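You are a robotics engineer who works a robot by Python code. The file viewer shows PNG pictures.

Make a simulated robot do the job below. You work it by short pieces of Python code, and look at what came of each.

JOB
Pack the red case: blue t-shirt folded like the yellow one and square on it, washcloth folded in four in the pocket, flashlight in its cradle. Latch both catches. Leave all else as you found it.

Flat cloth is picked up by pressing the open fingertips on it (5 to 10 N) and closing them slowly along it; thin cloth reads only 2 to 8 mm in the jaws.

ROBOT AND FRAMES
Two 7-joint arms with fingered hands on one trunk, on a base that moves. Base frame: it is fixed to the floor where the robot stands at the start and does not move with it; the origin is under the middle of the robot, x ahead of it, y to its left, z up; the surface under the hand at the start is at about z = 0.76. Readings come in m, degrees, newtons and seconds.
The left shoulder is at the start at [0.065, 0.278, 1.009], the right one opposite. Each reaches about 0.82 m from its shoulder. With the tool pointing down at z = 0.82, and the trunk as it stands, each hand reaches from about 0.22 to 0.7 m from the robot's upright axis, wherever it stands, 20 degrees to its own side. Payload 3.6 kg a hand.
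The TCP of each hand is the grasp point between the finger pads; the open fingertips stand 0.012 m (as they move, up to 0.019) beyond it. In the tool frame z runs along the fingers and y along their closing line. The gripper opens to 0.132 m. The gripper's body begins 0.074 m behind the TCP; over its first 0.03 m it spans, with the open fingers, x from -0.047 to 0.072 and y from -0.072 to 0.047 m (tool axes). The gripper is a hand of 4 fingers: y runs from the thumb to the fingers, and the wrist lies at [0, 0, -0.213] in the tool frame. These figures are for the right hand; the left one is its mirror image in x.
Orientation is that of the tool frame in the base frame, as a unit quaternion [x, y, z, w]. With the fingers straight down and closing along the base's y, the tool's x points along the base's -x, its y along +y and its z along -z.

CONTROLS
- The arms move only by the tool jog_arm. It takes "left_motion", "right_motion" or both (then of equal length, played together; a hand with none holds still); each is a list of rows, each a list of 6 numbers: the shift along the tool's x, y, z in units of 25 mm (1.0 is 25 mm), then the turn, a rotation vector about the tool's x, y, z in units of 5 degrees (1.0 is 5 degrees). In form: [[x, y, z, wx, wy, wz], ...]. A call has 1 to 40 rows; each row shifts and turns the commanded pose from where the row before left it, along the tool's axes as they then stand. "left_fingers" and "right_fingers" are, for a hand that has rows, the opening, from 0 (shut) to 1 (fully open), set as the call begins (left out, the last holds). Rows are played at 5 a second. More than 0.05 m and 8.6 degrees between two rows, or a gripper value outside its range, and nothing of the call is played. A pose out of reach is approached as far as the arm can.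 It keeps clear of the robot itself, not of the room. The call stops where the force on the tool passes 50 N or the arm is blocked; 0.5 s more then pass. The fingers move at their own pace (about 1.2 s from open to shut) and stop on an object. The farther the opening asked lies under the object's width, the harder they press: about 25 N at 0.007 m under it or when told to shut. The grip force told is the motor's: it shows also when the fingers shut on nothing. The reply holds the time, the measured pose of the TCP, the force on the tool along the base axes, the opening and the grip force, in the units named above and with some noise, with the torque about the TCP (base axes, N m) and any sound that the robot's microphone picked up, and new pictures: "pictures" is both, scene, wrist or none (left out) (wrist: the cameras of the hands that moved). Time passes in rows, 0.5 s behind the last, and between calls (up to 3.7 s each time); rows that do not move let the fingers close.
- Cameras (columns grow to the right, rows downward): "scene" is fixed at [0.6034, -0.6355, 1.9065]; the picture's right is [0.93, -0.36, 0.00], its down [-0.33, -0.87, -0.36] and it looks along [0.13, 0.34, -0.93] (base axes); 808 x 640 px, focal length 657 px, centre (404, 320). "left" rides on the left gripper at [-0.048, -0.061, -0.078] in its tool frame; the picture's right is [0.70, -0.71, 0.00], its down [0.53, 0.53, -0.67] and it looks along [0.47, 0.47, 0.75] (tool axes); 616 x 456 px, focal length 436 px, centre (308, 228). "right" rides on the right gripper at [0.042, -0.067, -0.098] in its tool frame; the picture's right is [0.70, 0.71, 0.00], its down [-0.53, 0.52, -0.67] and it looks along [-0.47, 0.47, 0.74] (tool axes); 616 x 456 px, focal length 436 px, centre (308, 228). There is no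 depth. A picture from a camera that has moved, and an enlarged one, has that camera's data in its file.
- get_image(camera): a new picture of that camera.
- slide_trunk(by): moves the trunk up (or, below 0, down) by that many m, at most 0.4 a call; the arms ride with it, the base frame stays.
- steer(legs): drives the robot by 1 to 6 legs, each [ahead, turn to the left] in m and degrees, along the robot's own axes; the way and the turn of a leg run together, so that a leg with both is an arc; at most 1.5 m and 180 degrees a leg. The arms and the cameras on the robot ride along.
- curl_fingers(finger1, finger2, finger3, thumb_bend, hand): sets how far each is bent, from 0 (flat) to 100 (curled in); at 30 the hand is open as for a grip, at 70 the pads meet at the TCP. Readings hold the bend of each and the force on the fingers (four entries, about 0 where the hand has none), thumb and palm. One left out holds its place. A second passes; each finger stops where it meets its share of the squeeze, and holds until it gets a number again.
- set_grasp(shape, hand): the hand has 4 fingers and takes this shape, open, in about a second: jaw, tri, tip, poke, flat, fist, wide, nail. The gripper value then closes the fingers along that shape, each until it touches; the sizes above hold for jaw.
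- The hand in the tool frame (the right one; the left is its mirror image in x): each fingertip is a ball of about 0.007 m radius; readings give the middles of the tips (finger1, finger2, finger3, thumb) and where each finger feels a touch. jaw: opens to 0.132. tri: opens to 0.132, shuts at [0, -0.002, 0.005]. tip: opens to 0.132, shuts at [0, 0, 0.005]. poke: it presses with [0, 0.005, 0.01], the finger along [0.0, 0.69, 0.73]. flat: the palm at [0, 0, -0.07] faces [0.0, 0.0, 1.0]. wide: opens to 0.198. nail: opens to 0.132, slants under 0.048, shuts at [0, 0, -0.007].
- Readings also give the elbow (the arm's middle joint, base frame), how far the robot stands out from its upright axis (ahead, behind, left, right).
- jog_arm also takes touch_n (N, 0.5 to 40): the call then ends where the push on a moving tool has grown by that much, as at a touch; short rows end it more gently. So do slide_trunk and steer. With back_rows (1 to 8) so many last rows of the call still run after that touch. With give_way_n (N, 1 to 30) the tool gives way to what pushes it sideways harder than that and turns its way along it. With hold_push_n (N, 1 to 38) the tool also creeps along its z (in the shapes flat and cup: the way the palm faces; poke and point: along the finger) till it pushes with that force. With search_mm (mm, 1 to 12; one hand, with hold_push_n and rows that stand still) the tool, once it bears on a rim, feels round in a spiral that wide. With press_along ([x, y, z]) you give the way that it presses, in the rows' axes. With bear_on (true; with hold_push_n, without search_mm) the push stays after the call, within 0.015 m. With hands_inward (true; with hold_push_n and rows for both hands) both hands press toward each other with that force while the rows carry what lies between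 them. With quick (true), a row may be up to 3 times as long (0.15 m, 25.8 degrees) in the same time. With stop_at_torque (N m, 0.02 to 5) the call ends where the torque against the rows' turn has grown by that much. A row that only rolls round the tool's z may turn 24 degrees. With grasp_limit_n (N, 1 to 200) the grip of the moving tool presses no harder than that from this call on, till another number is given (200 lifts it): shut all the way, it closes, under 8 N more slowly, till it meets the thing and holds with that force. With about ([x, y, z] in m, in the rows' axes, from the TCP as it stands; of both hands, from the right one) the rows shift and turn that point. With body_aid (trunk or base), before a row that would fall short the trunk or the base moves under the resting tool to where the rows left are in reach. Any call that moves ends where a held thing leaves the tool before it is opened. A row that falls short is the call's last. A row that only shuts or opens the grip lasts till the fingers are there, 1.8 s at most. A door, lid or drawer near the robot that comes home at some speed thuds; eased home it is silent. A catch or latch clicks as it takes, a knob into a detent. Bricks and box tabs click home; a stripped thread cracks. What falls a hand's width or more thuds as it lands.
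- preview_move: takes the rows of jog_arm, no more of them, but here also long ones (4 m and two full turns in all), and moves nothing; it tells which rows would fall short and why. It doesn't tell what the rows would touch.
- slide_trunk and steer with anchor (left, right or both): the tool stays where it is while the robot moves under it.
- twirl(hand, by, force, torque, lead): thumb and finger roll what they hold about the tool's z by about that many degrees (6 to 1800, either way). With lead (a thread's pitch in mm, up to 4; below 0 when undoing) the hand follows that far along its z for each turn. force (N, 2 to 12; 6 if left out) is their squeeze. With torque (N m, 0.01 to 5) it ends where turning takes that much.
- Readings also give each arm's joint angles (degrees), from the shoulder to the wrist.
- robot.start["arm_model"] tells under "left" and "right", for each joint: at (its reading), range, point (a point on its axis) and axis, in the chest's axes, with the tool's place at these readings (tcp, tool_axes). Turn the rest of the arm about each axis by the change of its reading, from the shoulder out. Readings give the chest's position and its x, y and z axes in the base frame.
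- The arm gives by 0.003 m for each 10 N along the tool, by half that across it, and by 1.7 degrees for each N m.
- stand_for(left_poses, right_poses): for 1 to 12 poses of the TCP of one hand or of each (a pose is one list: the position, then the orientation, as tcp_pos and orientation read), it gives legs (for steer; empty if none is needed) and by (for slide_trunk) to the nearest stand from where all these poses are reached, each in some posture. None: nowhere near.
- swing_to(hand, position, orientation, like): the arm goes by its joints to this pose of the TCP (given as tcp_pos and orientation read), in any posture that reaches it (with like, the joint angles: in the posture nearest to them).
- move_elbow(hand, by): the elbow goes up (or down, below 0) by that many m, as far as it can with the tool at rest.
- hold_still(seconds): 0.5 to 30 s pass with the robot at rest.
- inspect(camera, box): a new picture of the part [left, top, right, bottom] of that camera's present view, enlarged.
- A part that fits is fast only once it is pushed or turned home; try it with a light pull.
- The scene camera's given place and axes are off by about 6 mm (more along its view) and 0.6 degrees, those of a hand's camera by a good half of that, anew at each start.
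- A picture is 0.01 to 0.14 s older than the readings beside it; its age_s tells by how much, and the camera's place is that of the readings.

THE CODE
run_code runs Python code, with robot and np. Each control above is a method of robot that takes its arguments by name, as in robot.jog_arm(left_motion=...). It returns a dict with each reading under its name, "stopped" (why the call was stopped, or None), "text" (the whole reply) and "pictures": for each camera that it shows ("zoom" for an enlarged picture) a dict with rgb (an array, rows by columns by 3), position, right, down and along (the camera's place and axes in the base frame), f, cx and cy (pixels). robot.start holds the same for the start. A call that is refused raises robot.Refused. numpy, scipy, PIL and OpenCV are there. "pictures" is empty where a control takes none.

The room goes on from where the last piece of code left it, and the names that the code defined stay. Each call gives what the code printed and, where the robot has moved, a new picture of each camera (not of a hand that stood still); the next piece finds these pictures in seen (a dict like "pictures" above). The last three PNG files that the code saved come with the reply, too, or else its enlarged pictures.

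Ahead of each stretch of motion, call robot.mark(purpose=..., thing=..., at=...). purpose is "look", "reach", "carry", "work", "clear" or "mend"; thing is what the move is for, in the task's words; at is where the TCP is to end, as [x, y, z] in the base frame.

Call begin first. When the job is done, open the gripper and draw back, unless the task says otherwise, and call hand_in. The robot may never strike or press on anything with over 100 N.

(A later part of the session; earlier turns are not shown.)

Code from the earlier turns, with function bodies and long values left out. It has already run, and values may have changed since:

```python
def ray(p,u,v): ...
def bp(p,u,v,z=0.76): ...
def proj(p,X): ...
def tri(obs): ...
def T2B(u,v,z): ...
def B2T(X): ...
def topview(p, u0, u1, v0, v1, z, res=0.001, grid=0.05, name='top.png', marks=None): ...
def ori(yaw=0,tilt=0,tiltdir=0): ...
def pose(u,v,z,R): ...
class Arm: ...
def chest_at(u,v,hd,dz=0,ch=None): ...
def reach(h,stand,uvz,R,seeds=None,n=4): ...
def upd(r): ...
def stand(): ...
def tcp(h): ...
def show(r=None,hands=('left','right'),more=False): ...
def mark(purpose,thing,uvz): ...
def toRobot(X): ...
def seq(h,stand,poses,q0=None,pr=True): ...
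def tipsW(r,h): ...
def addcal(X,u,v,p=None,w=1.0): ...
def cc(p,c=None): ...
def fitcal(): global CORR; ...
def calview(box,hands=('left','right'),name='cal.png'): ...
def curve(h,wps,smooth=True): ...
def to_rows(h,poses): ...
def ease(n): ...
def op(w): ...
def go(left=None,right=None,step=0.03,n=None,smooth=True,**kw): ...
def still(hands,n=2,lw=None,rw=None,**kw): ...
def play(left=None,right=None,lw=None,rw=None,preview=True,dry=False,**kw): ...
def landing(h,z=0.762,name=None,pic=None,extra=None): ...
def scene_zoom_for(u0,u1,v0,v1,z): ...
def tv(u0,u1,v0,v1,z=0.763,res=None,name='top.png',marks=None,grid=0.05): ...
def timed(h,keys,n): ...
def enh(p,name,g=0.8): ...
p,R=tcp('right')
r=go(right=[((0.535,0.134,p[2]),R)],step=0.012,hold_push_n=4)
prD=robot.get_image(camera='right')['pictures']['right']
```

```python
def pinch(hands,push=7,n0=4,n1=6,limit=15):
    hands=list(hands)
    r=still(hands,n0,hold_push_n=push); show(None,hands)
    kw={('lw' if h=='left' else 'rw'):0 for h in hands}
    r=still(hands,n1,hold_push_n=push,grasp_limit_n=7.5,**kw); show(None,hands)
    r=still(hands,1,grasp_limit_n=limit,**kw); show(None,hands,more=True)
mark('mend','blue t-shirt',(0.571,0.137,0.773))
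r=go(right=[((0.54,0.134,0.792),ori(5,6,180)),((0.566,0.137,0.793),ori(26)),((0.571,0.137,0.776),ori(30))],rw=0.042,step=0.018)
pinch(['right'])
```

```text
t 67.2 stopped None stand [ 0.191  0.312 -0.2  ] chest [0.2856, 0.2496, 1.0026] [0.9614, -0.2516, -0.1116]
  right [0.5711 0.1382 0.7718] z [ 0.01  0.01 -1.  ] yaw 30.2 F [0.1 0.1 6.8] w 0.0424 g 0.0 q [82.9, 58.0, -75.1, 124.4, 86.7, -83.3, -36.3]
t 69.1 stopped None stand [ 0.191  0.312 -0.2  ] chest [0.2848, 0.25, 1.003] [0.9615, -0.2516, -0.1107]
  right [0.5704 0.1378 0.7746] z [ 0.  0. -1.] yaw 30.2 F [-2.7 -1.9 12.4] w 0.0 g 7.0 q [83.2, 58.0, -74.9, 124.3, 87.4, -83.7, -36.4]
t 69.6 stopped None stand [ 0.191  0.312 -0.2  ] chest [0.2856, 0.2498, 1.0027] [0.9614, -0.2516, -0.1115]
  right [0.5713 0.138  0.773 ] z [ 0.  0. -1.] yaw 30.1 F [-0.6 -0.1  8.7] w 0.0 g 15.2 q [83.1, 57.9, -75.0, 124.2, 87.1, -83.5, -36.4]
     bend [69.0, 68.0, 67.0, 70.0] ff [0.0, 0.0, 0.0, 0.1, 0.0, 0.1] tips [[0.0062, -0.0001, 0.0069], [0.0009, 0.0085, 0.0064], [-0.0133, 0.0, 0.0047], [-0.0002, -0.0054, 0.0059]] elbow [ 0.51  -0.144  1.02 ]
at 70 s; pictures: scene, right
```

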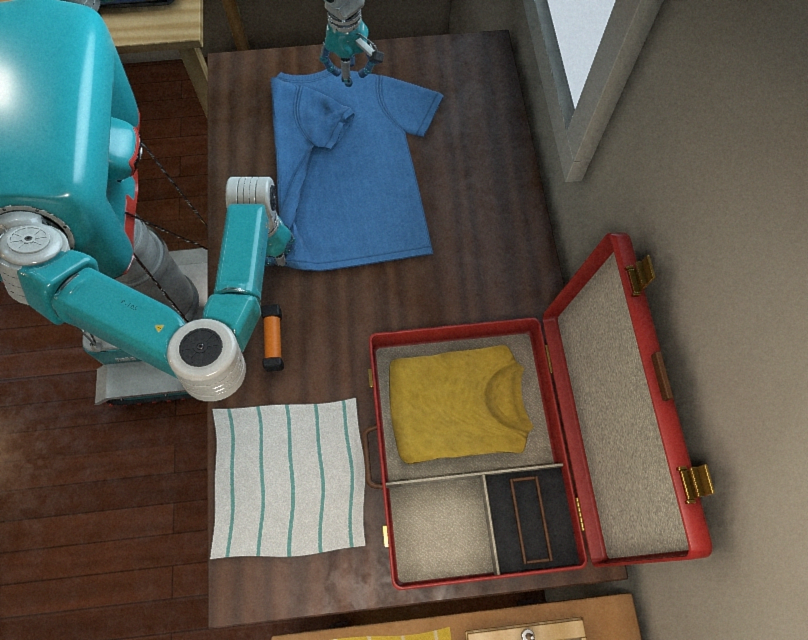

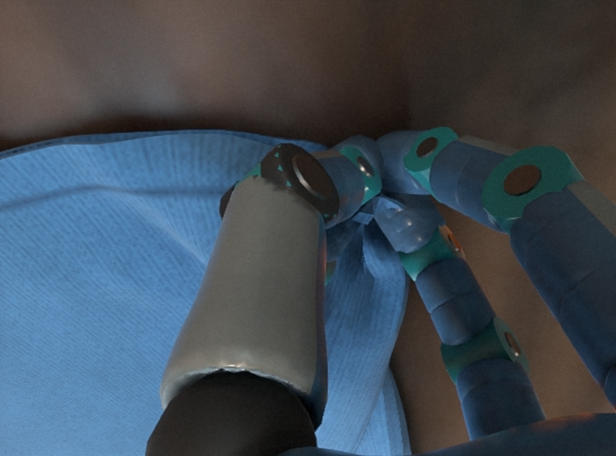

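```python
mark('mend','blue t-shirt',(0.60,0.138,0.815))
r=go(right=[((0.577,0.138,0.795),ori(30,3,180)),((0.598,0.138,0.815),ori(30,12,180))],step=0.015)
show(r,('right',),more=True)
tv(0.48,0.80,0.06,0.45,z=0.768,grid=0.02);
```

```text
t 71.1 stopped None stand [ 0.191  0.312 -0.2  ] chest [0.286, 0.2494, 1.0026] [0.9613, -0.2516, -0.1121]
  right [0.5979 0.1375 0.8116] z [-0.21  0.   -0.98] yaw 29.6 F [ 0.2 -0.1  0. ] w 0.0 g 15.3 q [86.6, 54.8, -71.9, 108.0, 103.5, -91.7, -49.0]
     bend [69.0, 68.0, 67.0, 70.0] ff [0.0, 0.1, 0.0, 0.0, 0.0, 0.1] tips [[0.0062, -0.0001, 0.0069], [0.0009, 0.0085, 0.0064], [-0.0133, 0.0, 0.0047], [-0.0002, -0.0054, 0.0059]] elbow [ 0.522 -0.126  1.032]
    right joints allow a turn about the tool's z of [260.0, -120.0]
at 71 s; pictures: scene, right, top.png
```

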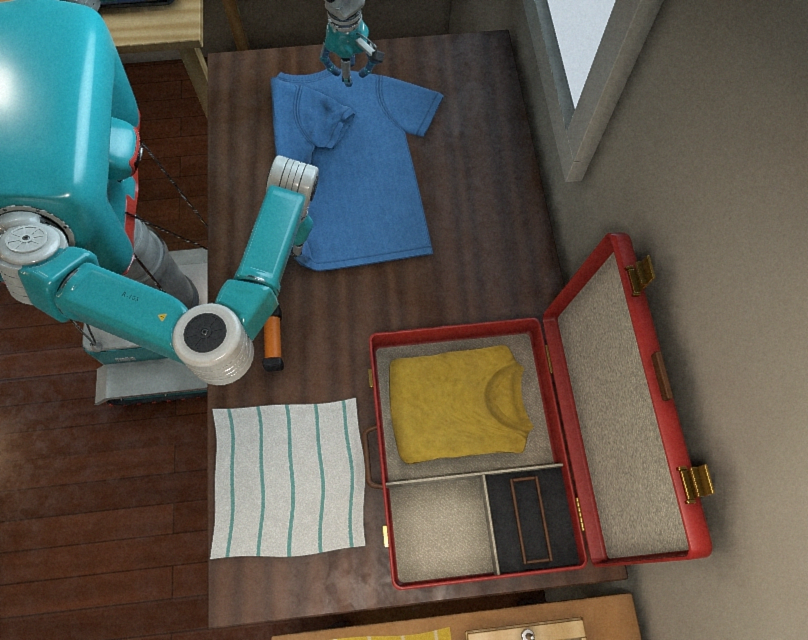

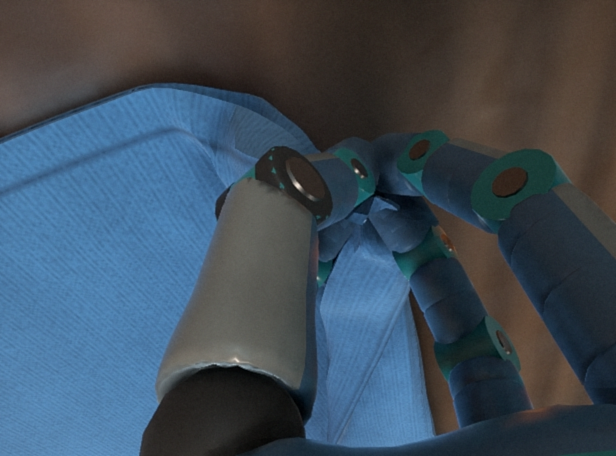

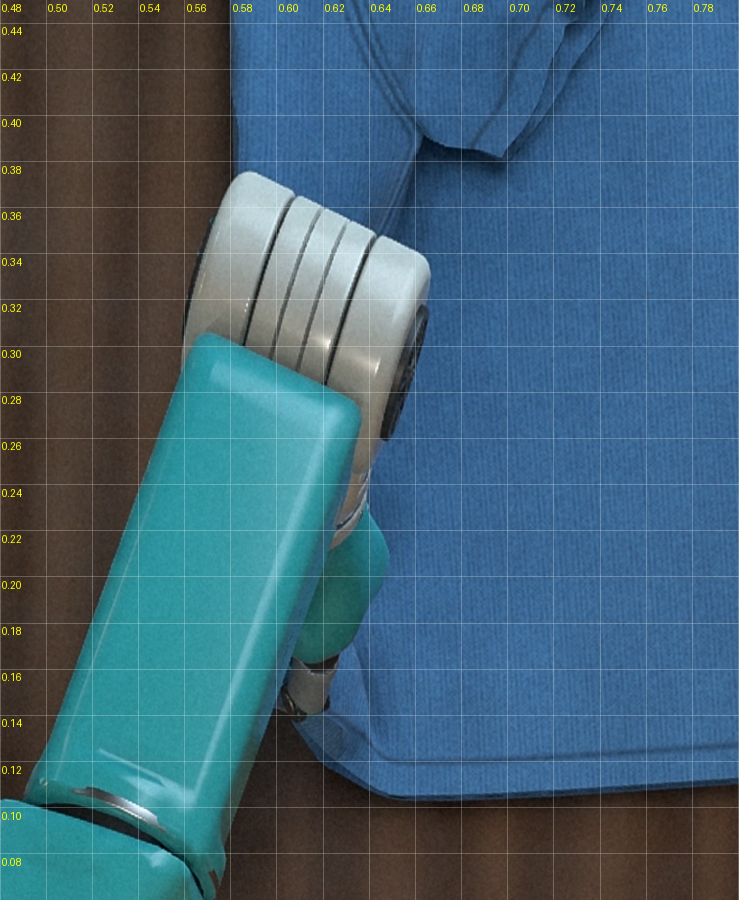

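```python
mark('mend','blue t-shirt',(0.65,0.126,0.787))
w=[((0.622,0.130,0.808),ori(30,28,180)),((0.648,0.126,0.788),ori(30,44,180))]
pv=go(right=w,step=0.015,dry=True)
if 'every row is in reach' in pv['text']:
    r=go(right=w,step=0.015); show(r,('right',))
    prD=robot.get_image(camera='right')['pictures']['right']
    tv(0.48,0.80,0.06,0.45,z=0.768,grid=0.02);
```

```text
10 rows: every row is in reach

t 73.5 stopped None stand [ 0.191  0.312 -0.2  ] chest [0.286, 0.2496, 1.0029] [0.9613, -0.2516, -0.1118]
  right [0.6481 0.1261 0.7881] z [-0.7   0.   -0.72] yaw 22.2 F [-0.3 -0.1  0.5] w 0.0 g 14.8 q [88.9, 35.6, -85.1, 57.8, 124.6, -111.4, -77.8]
    right joints allow a turn about the tool's z of [270.0, -90.0]
at 73 s; pictures: scene, right, top.png
```

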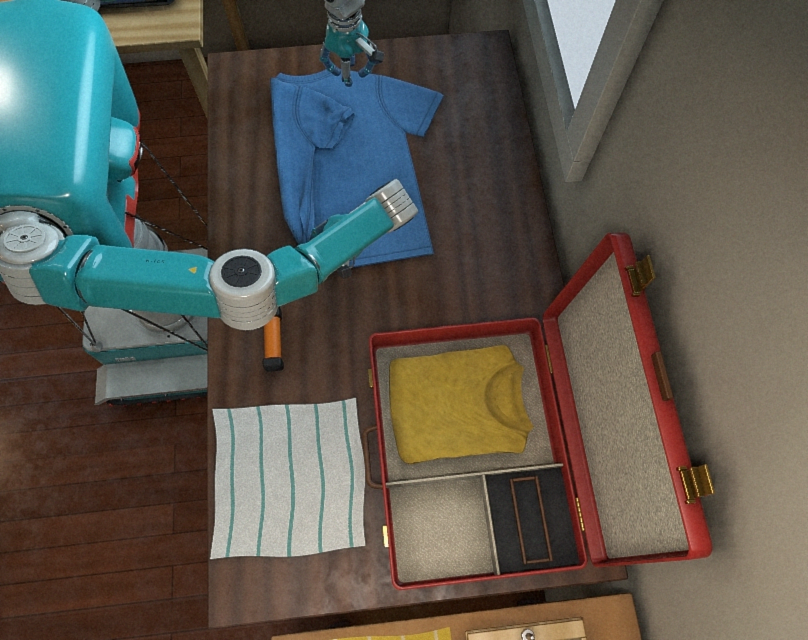

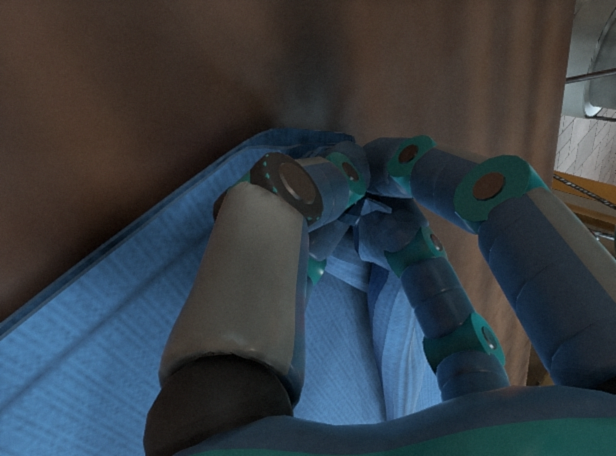

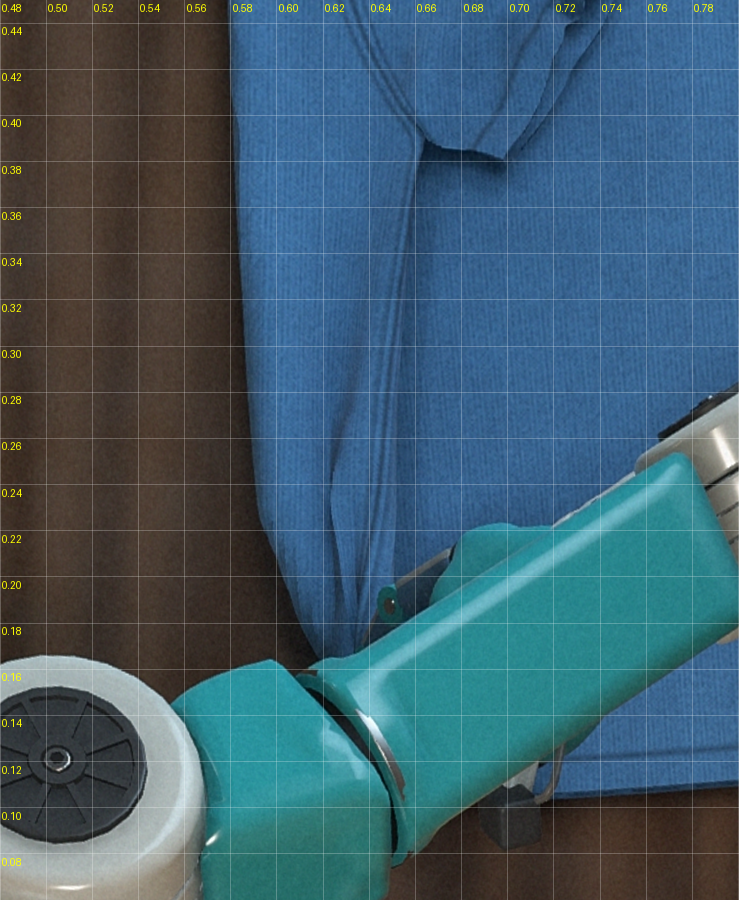

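```python
mark('clear','blue t-shirt',(0.70,0.11,0.87))
pr_=timed('right',[(0.12,(0.652,0.125,0.793),ori(30,44,180)),(0.4,(0.68,0.12,0.803),ori(30,32,180)),(1,(0.70,0.08,0.87),ori(45,0,180))],9)
r=play(right=pr_,rw=0.045)
show(r,('right',))
prD=robot.get_image(camera='right')['pictures']['right']
topview(prD,0.55,0.78,0.07,0.42,0.766,res=0.0004,name='topR.png',grid=0.02);
tv(0.48,0.80,0.06,0.45,z=0.768,grid=0.02);
```

```text
t 75.7 stopped None stand [ 0.191  0.312 -0.2  ] chest [0.2861, 0.2495, 1.0029] [0.9613, -0.2516, -0.112]
  right [0.7    0.0806 0.8699] z [-0. -0. -1.] yaw 45.0 F [ 0.2 -0.  -0.1] w 0.0464 g 0.0 q [99.5, 60.7, -81.7, 94.1, 103.5, -87.0, -81.4]
    right joints allow a turn about the tool's z of [260.0, -90.0]
at 76 s; pictures: scene, right, topR.png, top.png
```

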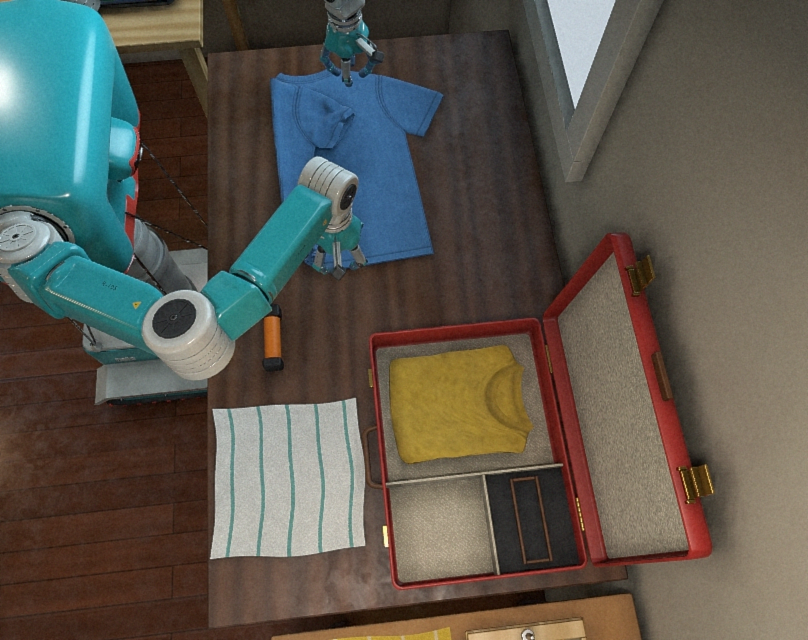

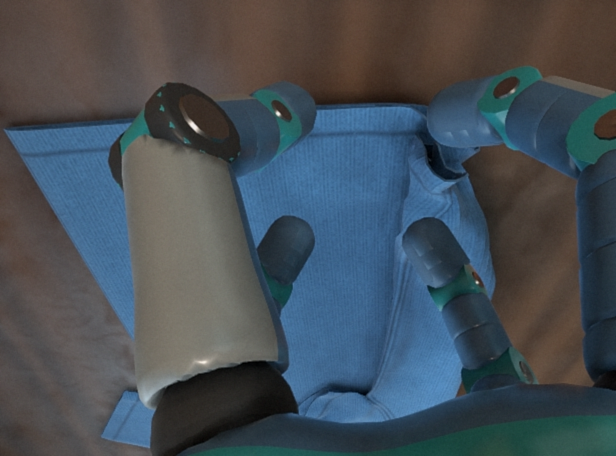

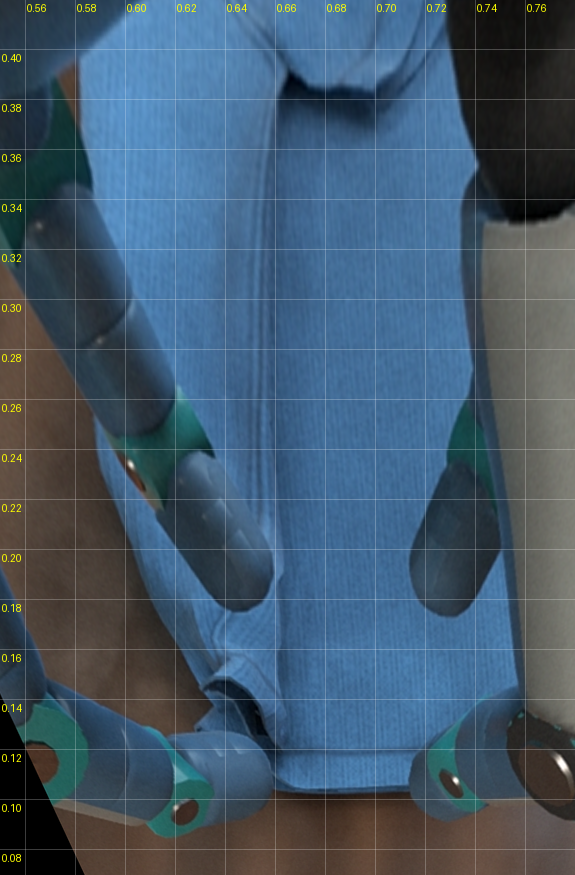

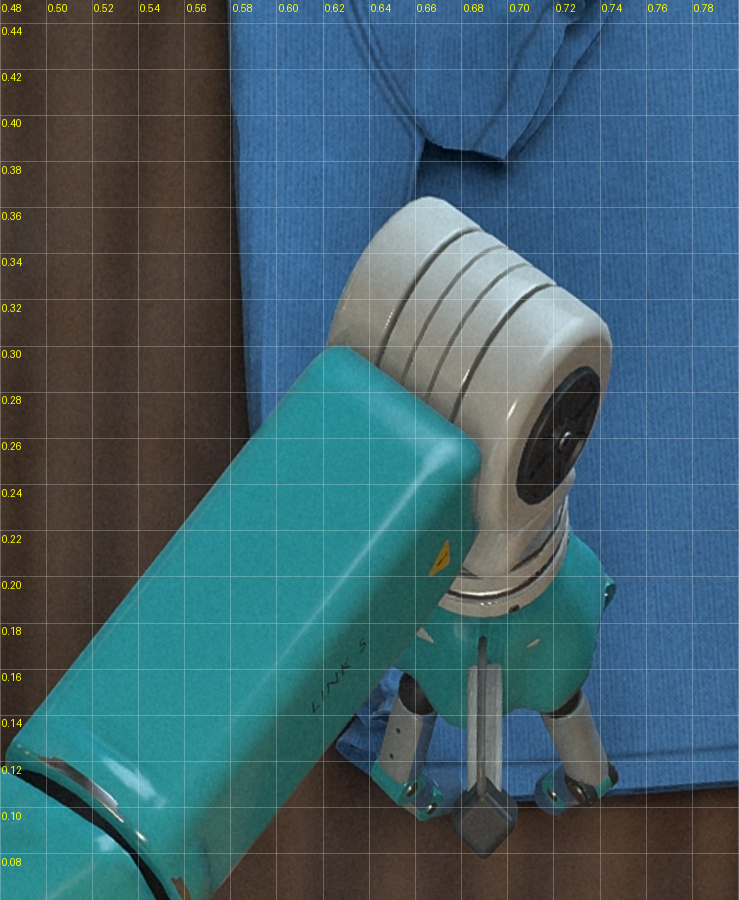

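```python
zz=robot.inspect(camera='right',box=[380,80,540,240])['pictures']['zoom']; enh(zz,'b.png')
zS=cc(robot.inspect(camera='scene',box=[290,230,350,280])['pictures']['zoom']); enh(zS,'a.png')
tv(0.70,1.08,-0.50,-0.02,z=0.785,grid=0.02);
```

```text
at 76 s; pictures: b.png, a.png, top.png
```

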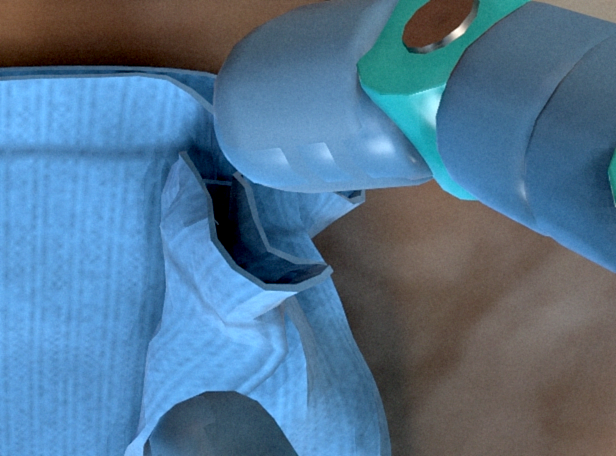

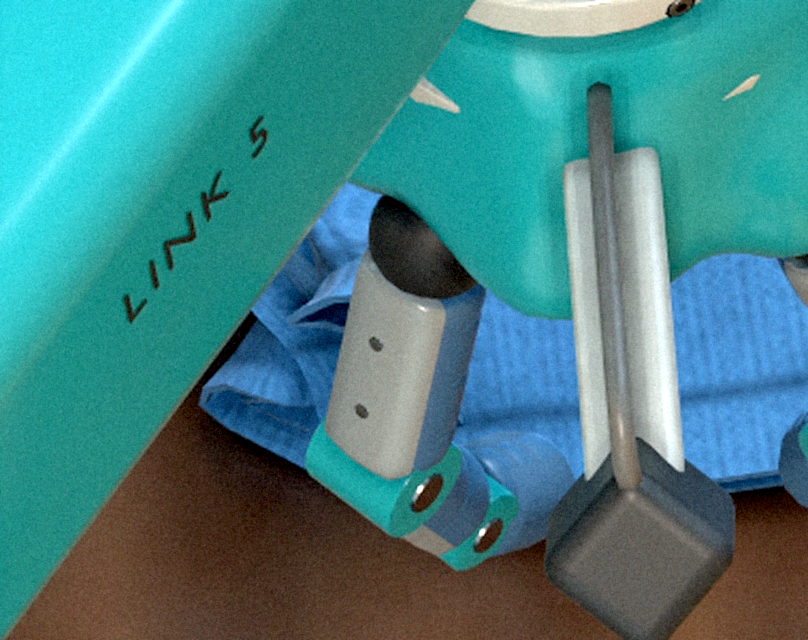

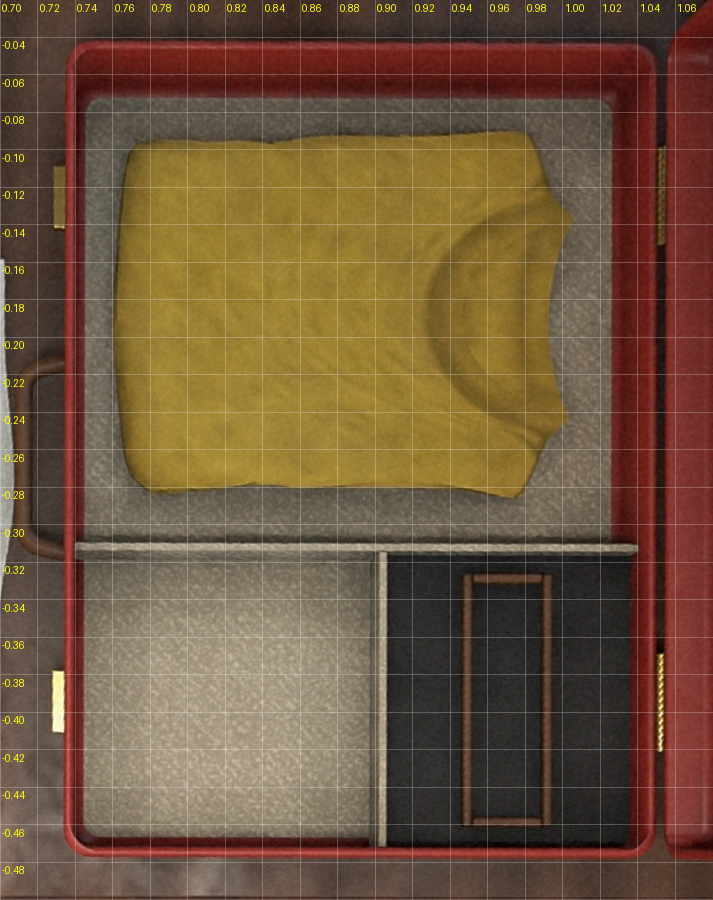

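```python
mark('mend','blue t-shirt',(0.583,0.088,0.777))
r=go(right=[((0.64,0.092,0.83),ori(45,5,225)),((0.614,0.101,0.80),ori(45,8,225)),((0.613,0.101,0.781),ori(45,8,225))],step=0.028)
r=still(['right'],3,hold_push_n=4)
show(r,('right',))
p,R=tcp('right')
r=go(right=[((0.584,0.088,p[2]),R)],step=0.012,hold_push_n=4)
show(r,('right',))
prD=robot.get_image(camera='right')['pictures']['right']
topview(prD,0.55,0.78,0.07,0.42,0.766,res=0.0004,name='topR.png',grid=0.02);
tv(0.48,0.80,0.06,0.45,z=0.768,grid=0.02);
```

```text
t 78.3 stopped None stand [ 0.191  0.312 -0.2  ] chest [0.286, 0.2493, 1.0016] [0.9612, -0.2516, -0.1129]
  right [0.6128 0.1    0.7772] z [-0.09 -0.1  -0.99] yaw 45.2 F [ 0.6 -0.6  1.3] w 0.0464 g 0.1 q [93.7, 58.6, -87.6, 111.3, 97.3, -82.2, -64.7]
    left_mean force [-0.21, -0.2, -0.12]
    right_mean force [0.32, -0.35, 0.77]
    right joints allow a turn about the tool's z of [240.0, -100.0]
t 79.6 stopped None stand [ 0.191  0.312 -0.2  ] chest [0.286, 0.2494, 1.0016] [0.9612, -0.2516, -0.1129]
  right [0.5845 0.0883 0.7745] z [-0.09 -0.1  -0.99] yaw 45.2 F [2.1 0.4 4.3] w 0.0466 g 0.2 q [92.7, 62.7, -87.6, 118.7, 95.7, -81.2, -61.3]
    right_touch [None, None, [-0.028, 0.0005, 0.012], None]
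    right joints allow a turn about the tool's z of [230.0, -110.0]
at 80 s; pictures: scene, right, topR.png, top.png
```

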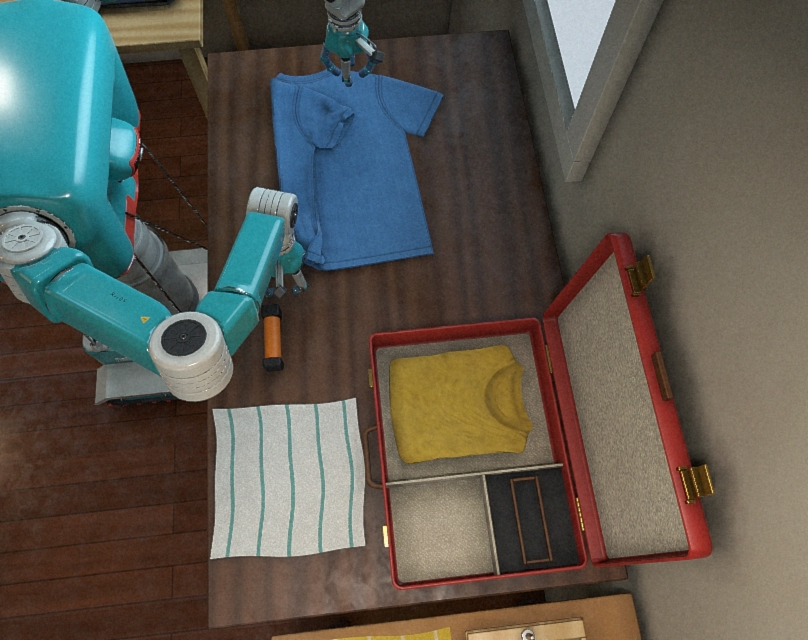

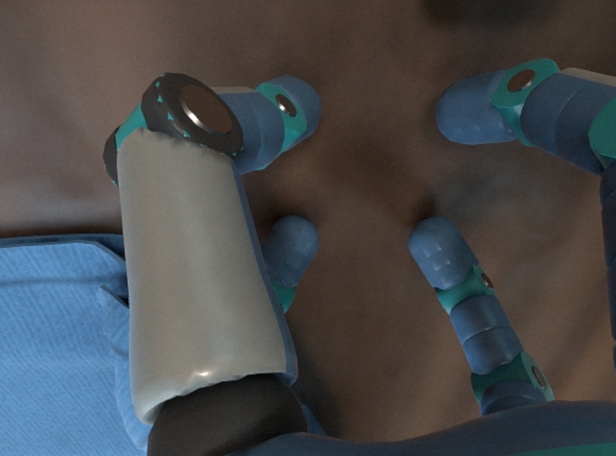

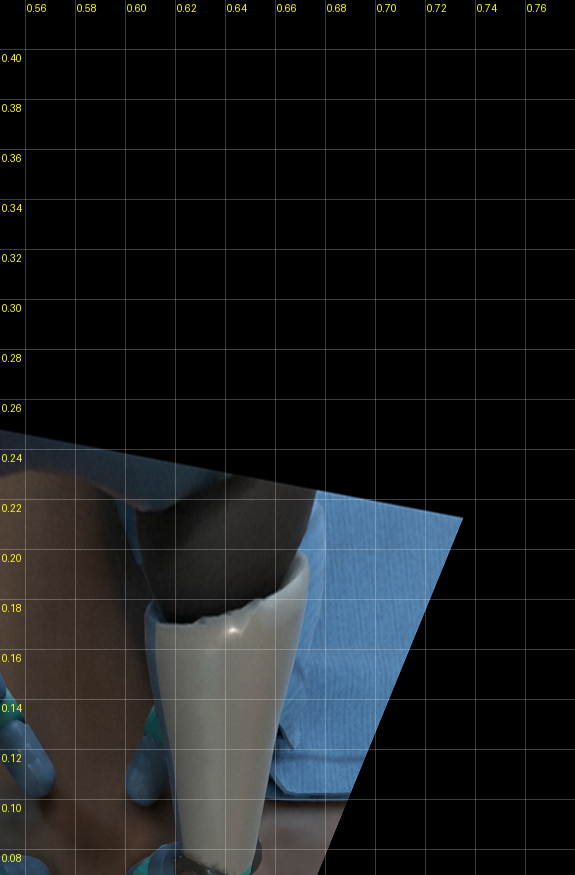

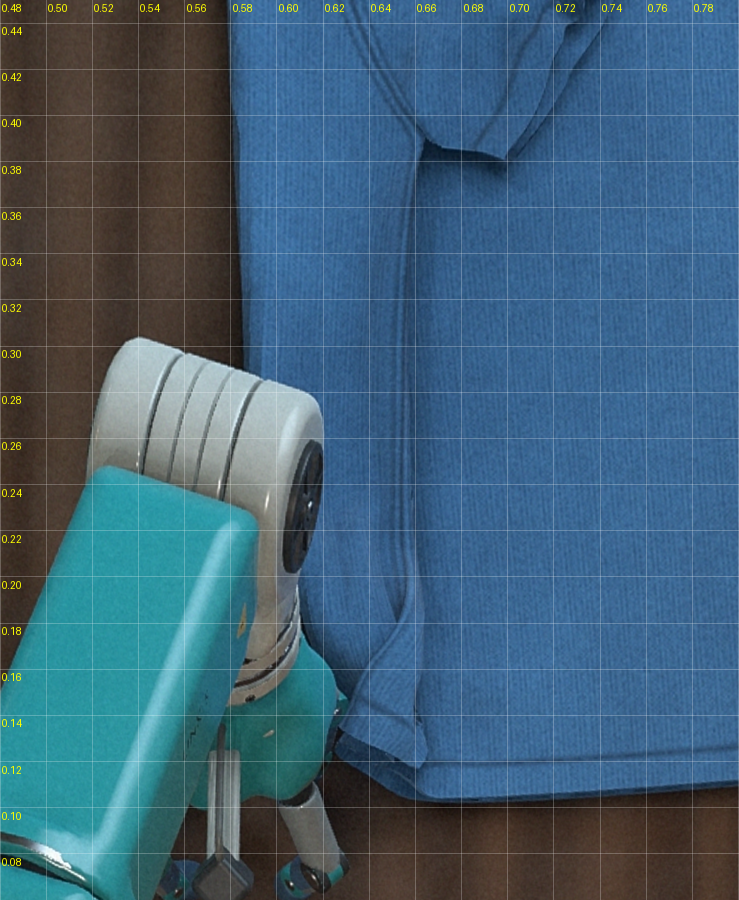

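```python
mark('reach','blue t-shirt',(0.86,0.134,0.775))
r=go(right=[((0.592,0.095,0.81),ori(46,4,225)),((0.66,0.15,0.85),ori(52)),((0.75,0.21,0.855),ori(58))],step=0.035)
r=upd(robot.steer(legs=[[0.093,-10]]))
show(r)
tv(0.5,1.0,0.05,0.65,z=0.764,grid=0.02);
```

```text
t 83.5 stopped None stand [ 0.278  0.314 -9.5  ] chest [0.3738, 0.2212, 1.0005] [0.9072, -0.4047, -0.1147]
  left [0.8621 0.3866 0.8794] z [-0.  0. -1.] yaw -19.2 F [-0.  -0.2 -0.4] w 0.0334 g 0.1 q [100.5, 44.9, -77.2, 74.8, -79.2, 92.2, -48.7]
  right [0.8175 0.1188 0.8507] z [-0.01 -0.01 -1.  ] yaw 48.6 F [ 0.6 -0.3  0. ] w 0.0468 g 0.1 q [101.6, 35.1, -80.7, 69.4, 101.1, -88.7, -93.2]
at 83 s; pictures: scene, right, left, top.png
```

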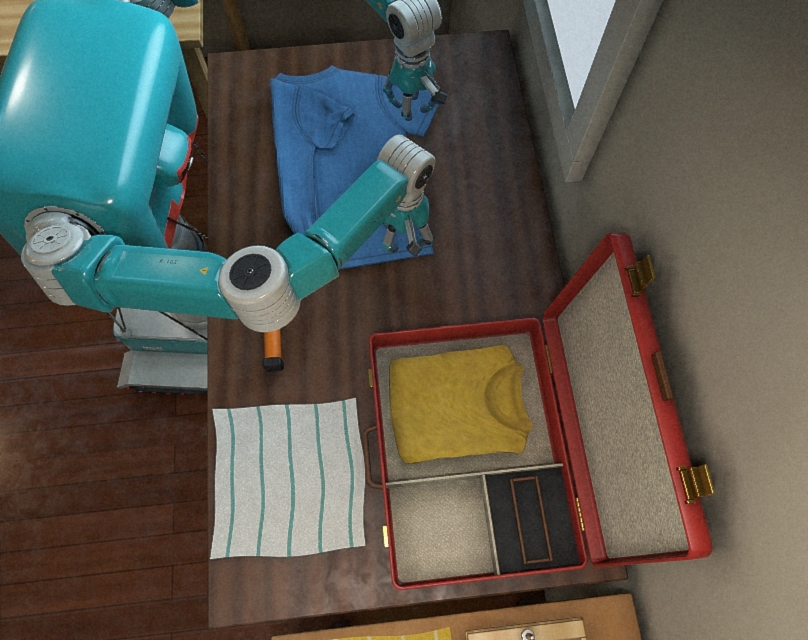

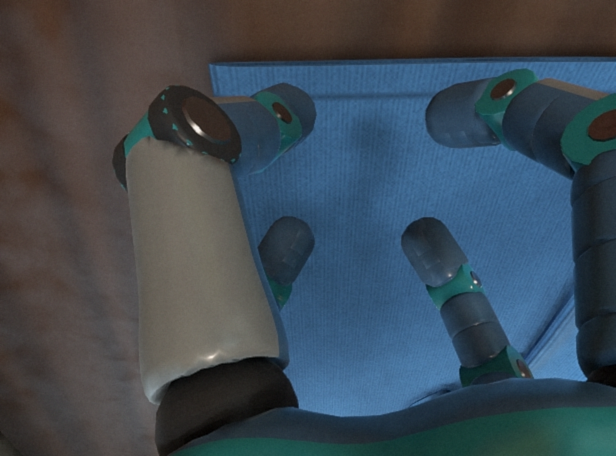

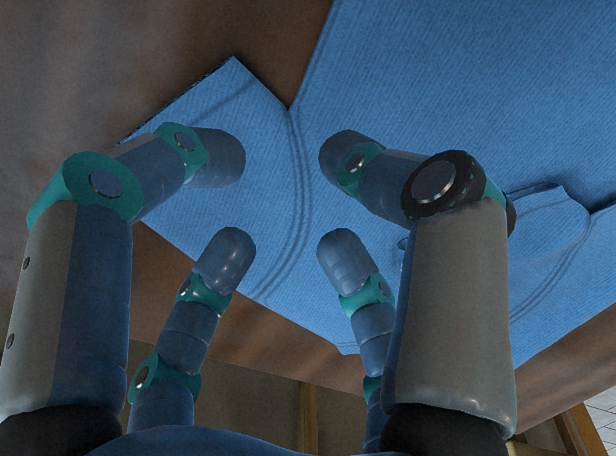

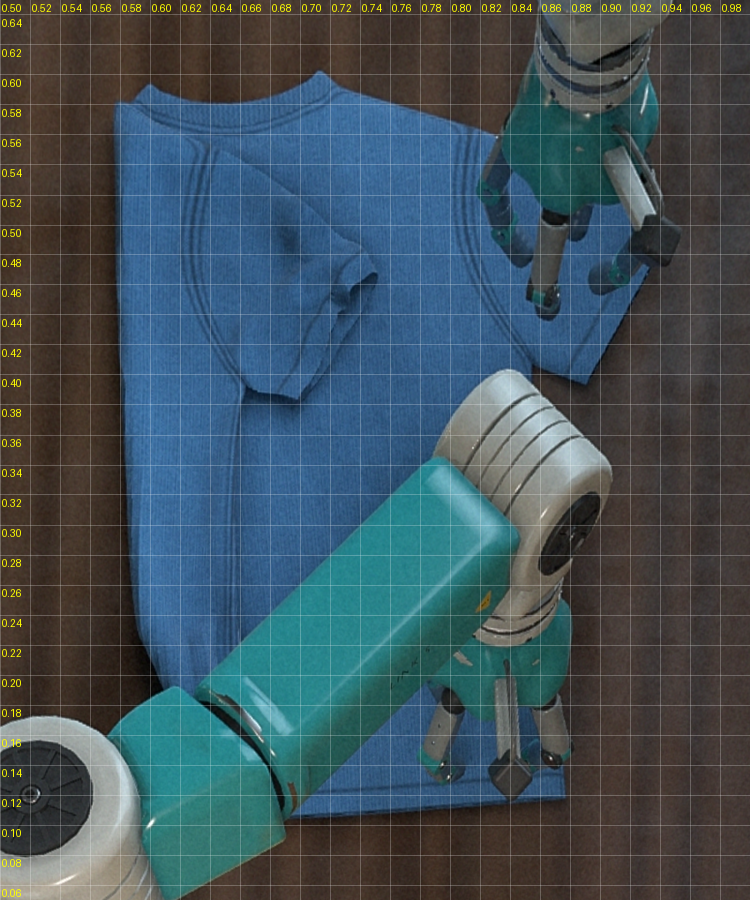

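```python
GL=np.array([0.9095,0.4776]); GR=np.array([0.856,0.136])
mark('reach','blue t-shirt',(*GL,0.776))
r=go([((0.905,0.47,0.825),ori(10)),((*GL,0.786),ori(16))],[((0.852,0.134,0.815),ori(49)),((*GR,0.784),ori(49))],lw=0.047,rw=0.043,step=0.025)
show(r)
pl=landing('left'); pr=landing('right')
```

```text
t 85.5 stopped None stand [ 0.278  0.314 -9.5  ] chest [0.3734, 0.2214, 1.0005] [0.9073, -0.4047, -0.1142]
  left [0.9085 0.4776 0.7858] z [-0. -0. -1.] yaw 15.8 F [0.3 0.5 0.2] w 0.0452 g 0.1 q [89.9, 50.3, -80.7, 69.4, -83.3, 83.1, -27.6]
  right [0.8557 0.1366 0.7842] z [-0.  0. -1.] yaw 49.1 F [0.3 0.1 0.2] w 0.0424 g 0.0 q [96.6, 23.9, -81.5, 52.0, 97.0, -84.4, -101.5]
    left joints allow a turn about the tool's z of [140.0, -200.0]
    right joints allow a turn about the tool's z of [280.0, -70.0]
at 85 s; pictures: scene, right, left, left_land.png, right_land.png
```

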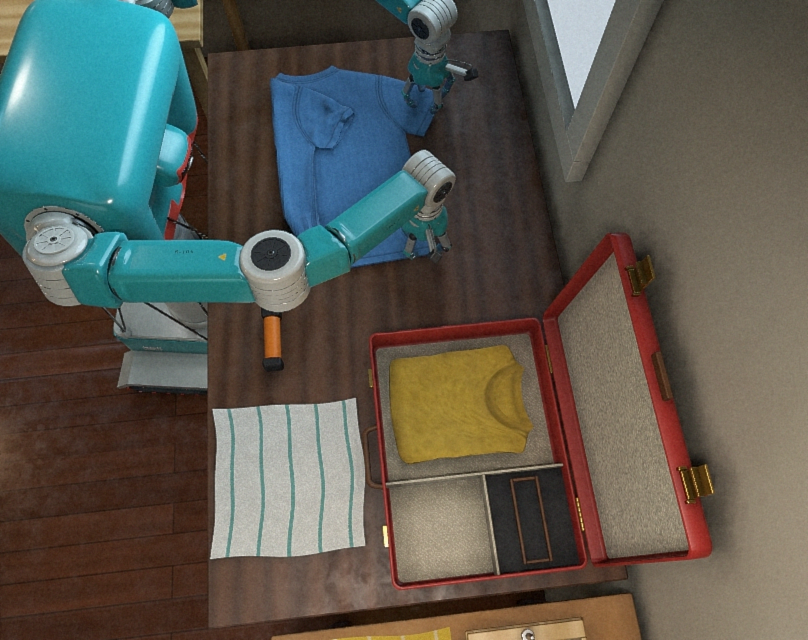

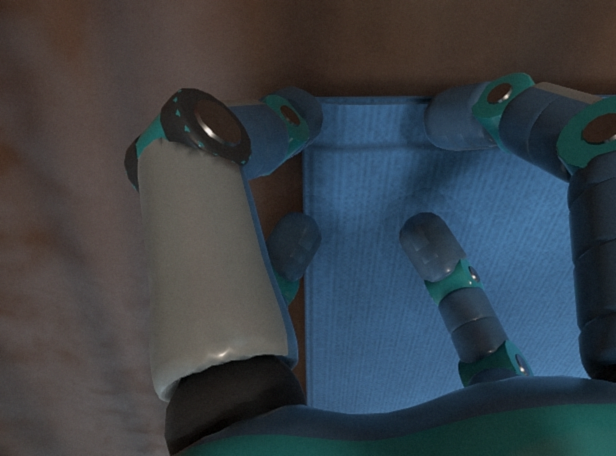

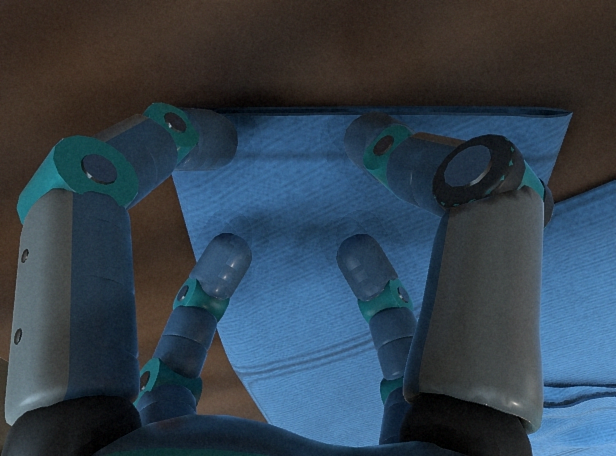

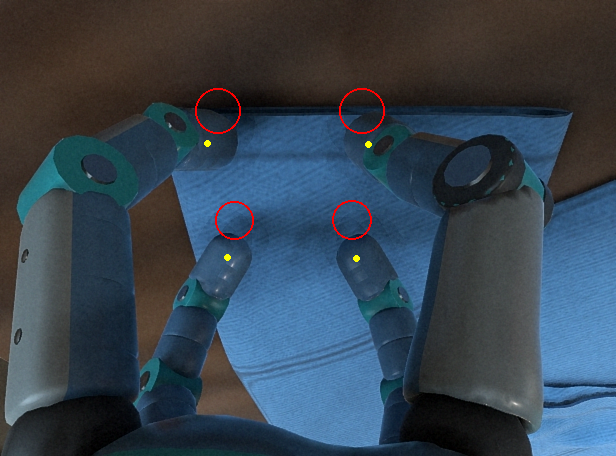

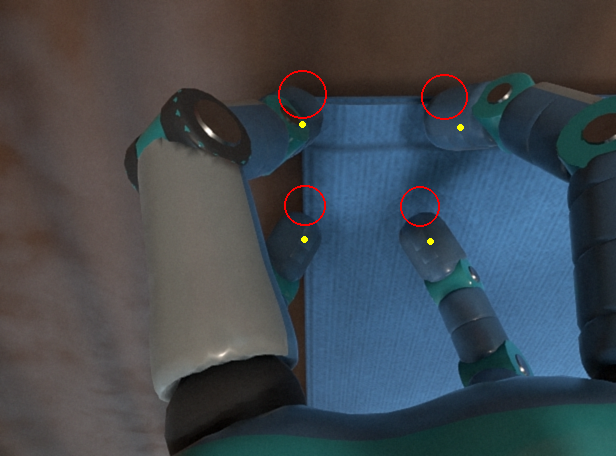

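```python
def pinch2(shift,push=7,n0=4,n1=6,limit=15):
    """shift: {hand:(du,dv)} slide while closing"""
    hands=list(shift)
    r=still(hands,n0,hold_push_n=push); show(None,hands)
    a={}
    for h in hands:
        p,R=tcp(h); d=np.array([*shift[h],0.]); w=np.array([0.2,0.3,0.3,0.2]+[0]*(n1-4))
        a[h]=[(p+d*c,R) for c in np.cumsum(w)]
    kw={('lw' if h=='left' else 'rw'):0 for h in hands}
    r=play(**a,hold_push_n=push,grasp_limit_n=7.5,preview=False,**kw); show(None,hands)
    r=still(hands,1,grasp_limit_n=limit,**kw); show(None,hands,more=True)
r=go([((0.9055,0.4795,0.777),ori(16))],[((0.851,0.140,0.775),ori(49))],n=2)
mark('work','blue t-shirt',(0.895,0.471,0.775))
pinch2({'left':(-0.010,-0.008),'right':(-0.010,0.009)})
tv(0.5,1.0,0.05,0.65,z=0.764,grid=0.02);
```

```text
t 87.6 stopped None stand [ 0.278  0.314 -9.5  ] chest [0.3726, 0.2218, 1.0004] [0.9074, -0.4047, -0.1131]
  left [0.9063 0.4794 0.7767] z [ 0.01  0.   -1.  ] yaw 16.4 F [0.9 0.6 5.7] w 0.047 g 0.1 q [89.1, 50.4, -81.1, 70.3, -84.2, 82.0, -26.5]
  right [0.8502 0.1391 0.7723] z [ 0.   -0.01 -1.  ] yaw 48.6 F [ 0.8 -0.3  7.3] w 0.0432 g 0.1 q [95.5, 24.1, -82.0, 54.3, 95.6, -83.2, -99.1]
t 89.3 stopped None stand [ 0.278  0.314 -9.5  ] chest [0.3718, 0.2219, 1.0004] [0.9075, -0.4047, -0.1122]
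  left [0.8954 0.4715 0.7774] z [ 0.01  0.01 -1.  ] yaw 16.4 F [ 0.6  1.1 10.2] w 0.0068 g 0.1 q [89.2, 50.8, -81.2, 73.6, -84.5, 81.8, -23.6]
  right [0.8406 0.1486 0.7736] z [ 0.01 -0.   -1.  ] yaw 48.7 F [-0.4 -0.8 11.2] w 0.0008 g 0.1 q [95.5, 24.8, -81.8, 58.2, 95.2, -82.9, -95.9]
t 90.0 stopped None stand [ 0.278  0.314 -9.5  ] chest [0.3719, 0.2218, 1.0002] [0.9075, -0.4047, -0.1125]
  left [0.8954 0.471  0.7777] z [ 0.01  0.   -1.  ] yaw 16.4 F [0.2 0.4 9.5] w 0.001 g 15.5 q [89.2, 50.8, -81.1, 73.6, -84.5, 81.9, -23.6]
     bend [67.0, 68.0, 67.0, 70.0] ff [0.0, 0.1, 0.0, 0.0, 0.0, 0.0] tips [[-0.0117, -0.0004, 0.0057], [-0.0002, 0.0088, 0.0059], [0.0105, 0.0006, 0.0064], [0.0005, -0.008, 0.0067]] elbow [0.689 0.671 1.029]
  right [0.8407 0.1486 0.7731] z [ 0.01 -0.   -1.  ] yaw 48.7 F [ 0.1 -0.6  9.5] w 0.0004 g 14.8 q [95.5, 24.8, -81.8, 58.2, 95.1, -82.9, -95.9]
     bend [68.0, 68.0, 68.0, 70.0] ff [0.0, 0.0, 0.0, 0.0, 0.0, 0.1] tips [[0.0102, 0.0006, 0.0051], [0.0006, 0.0089, 0.0063], [-0.0097, 0.0004, 0.0059], [0.0, -0.0082, 0.0058]] elbow [ 0.61  -0.023  1.019]
at 90 s; pictures: scene, right, left, top.png
```

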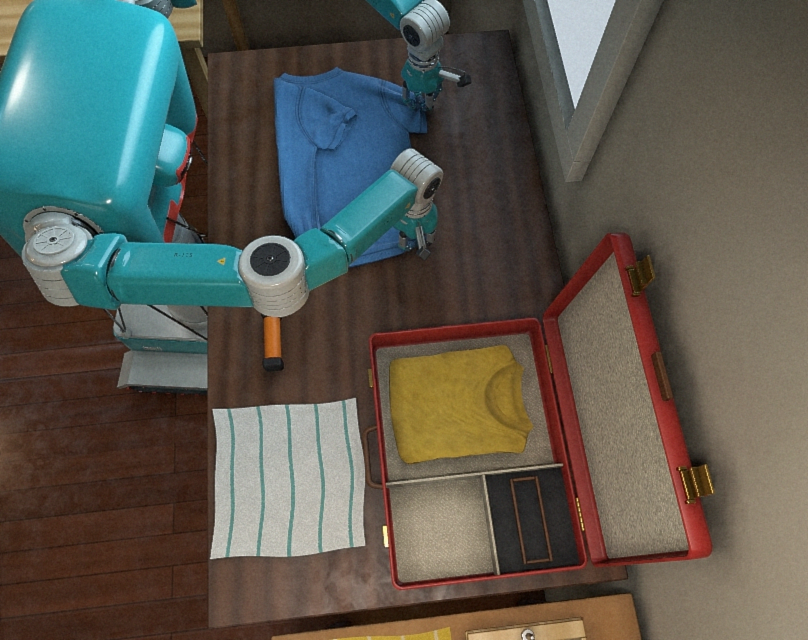

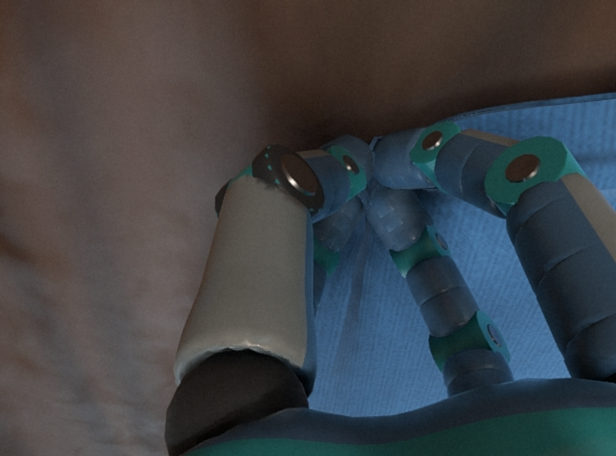

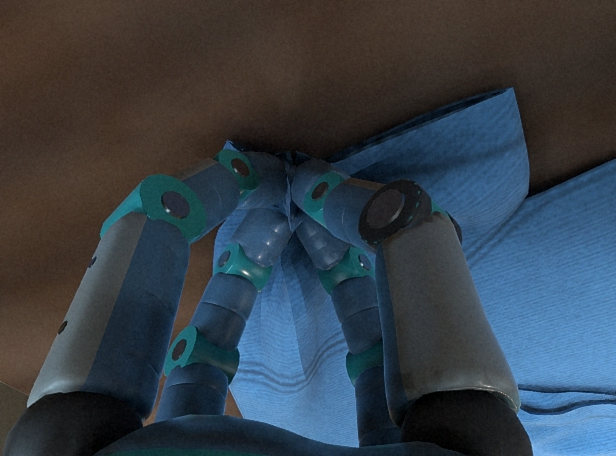

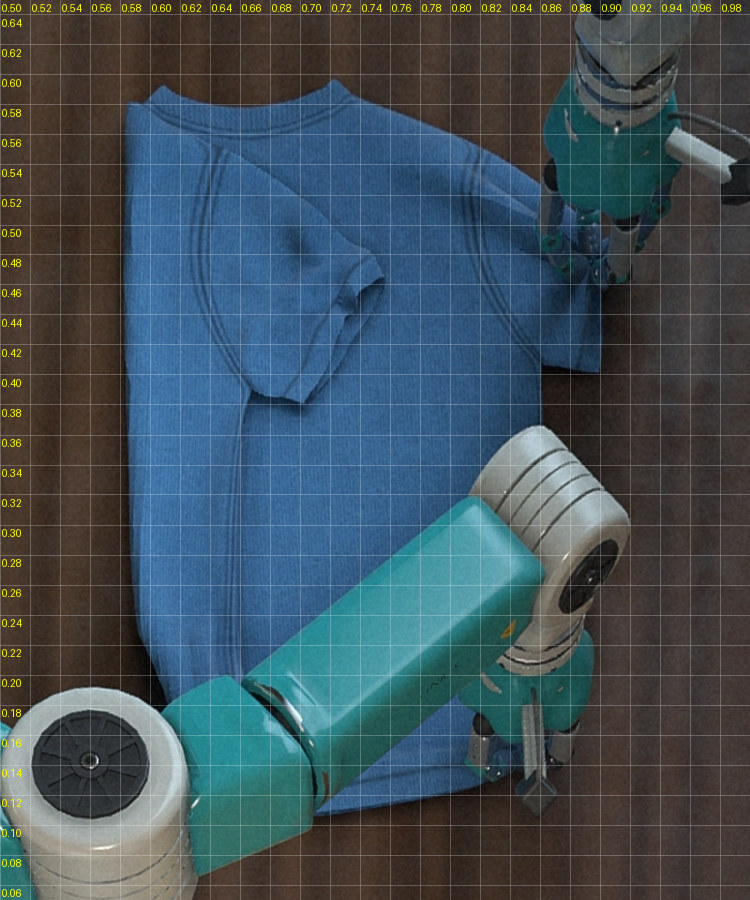

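```python
n=9
pl_=timed('left',[(0.2,(0.886,0.471,0.802),ori(16,3,0)),(0.6,(0.835,0.470,0.85),ori(16,14,0)),(1,(0.772,0.468,0.876),ori(16,26,0))],n)
pr_=timed('right',[(0.2,(0.836,0.149,0.787),ori(49,3,0)),(0.6,(0.812,0.148,0.807),ori(49,14,0)),(1,(0.784,0.147,0.816),ori(49,28,0))],n)
mark('work','blue t-shirt',(0.657,0.466,0.797))
r=play(pl_,pr_)
show(r)
tv(0.5,1.0,0.05,0.65,z=0.764,grid=0.02);
```

```text
t 92.3 stopped None stand [ 0.278  0.314 -9.5  ] chest [0.3729, 0.2216, 1.0015] [0.9074, -0.4047, -0.113]
  left [0.7725 0.4693 0.872 ] z [ 0.43 -0.   -0.9 ] yaw 14.4 F [ 0.9  0.4 -0.1] w 0.001 g 15.1 q [96.7, 71.3, -77.8, 129.2, -104.1, 82.3, 16.4]
  right [0.7838 0.1466 0.8119] z [ 0.46  0.01 -0.89] yaw 45.6 F [0.7 0.2 0.3] w 0.0002 g 14.9 q [97.6, 44.5, -85.3, 107.9, 67.1, -70.9, -58.3]
    left joints allow a turn about the tool's z of [190.0, -160.0]
    right joints allow a turn about the tool's z of [270.0, -120.0]
at 92 s; pictures: scene, right, left, top.png
```

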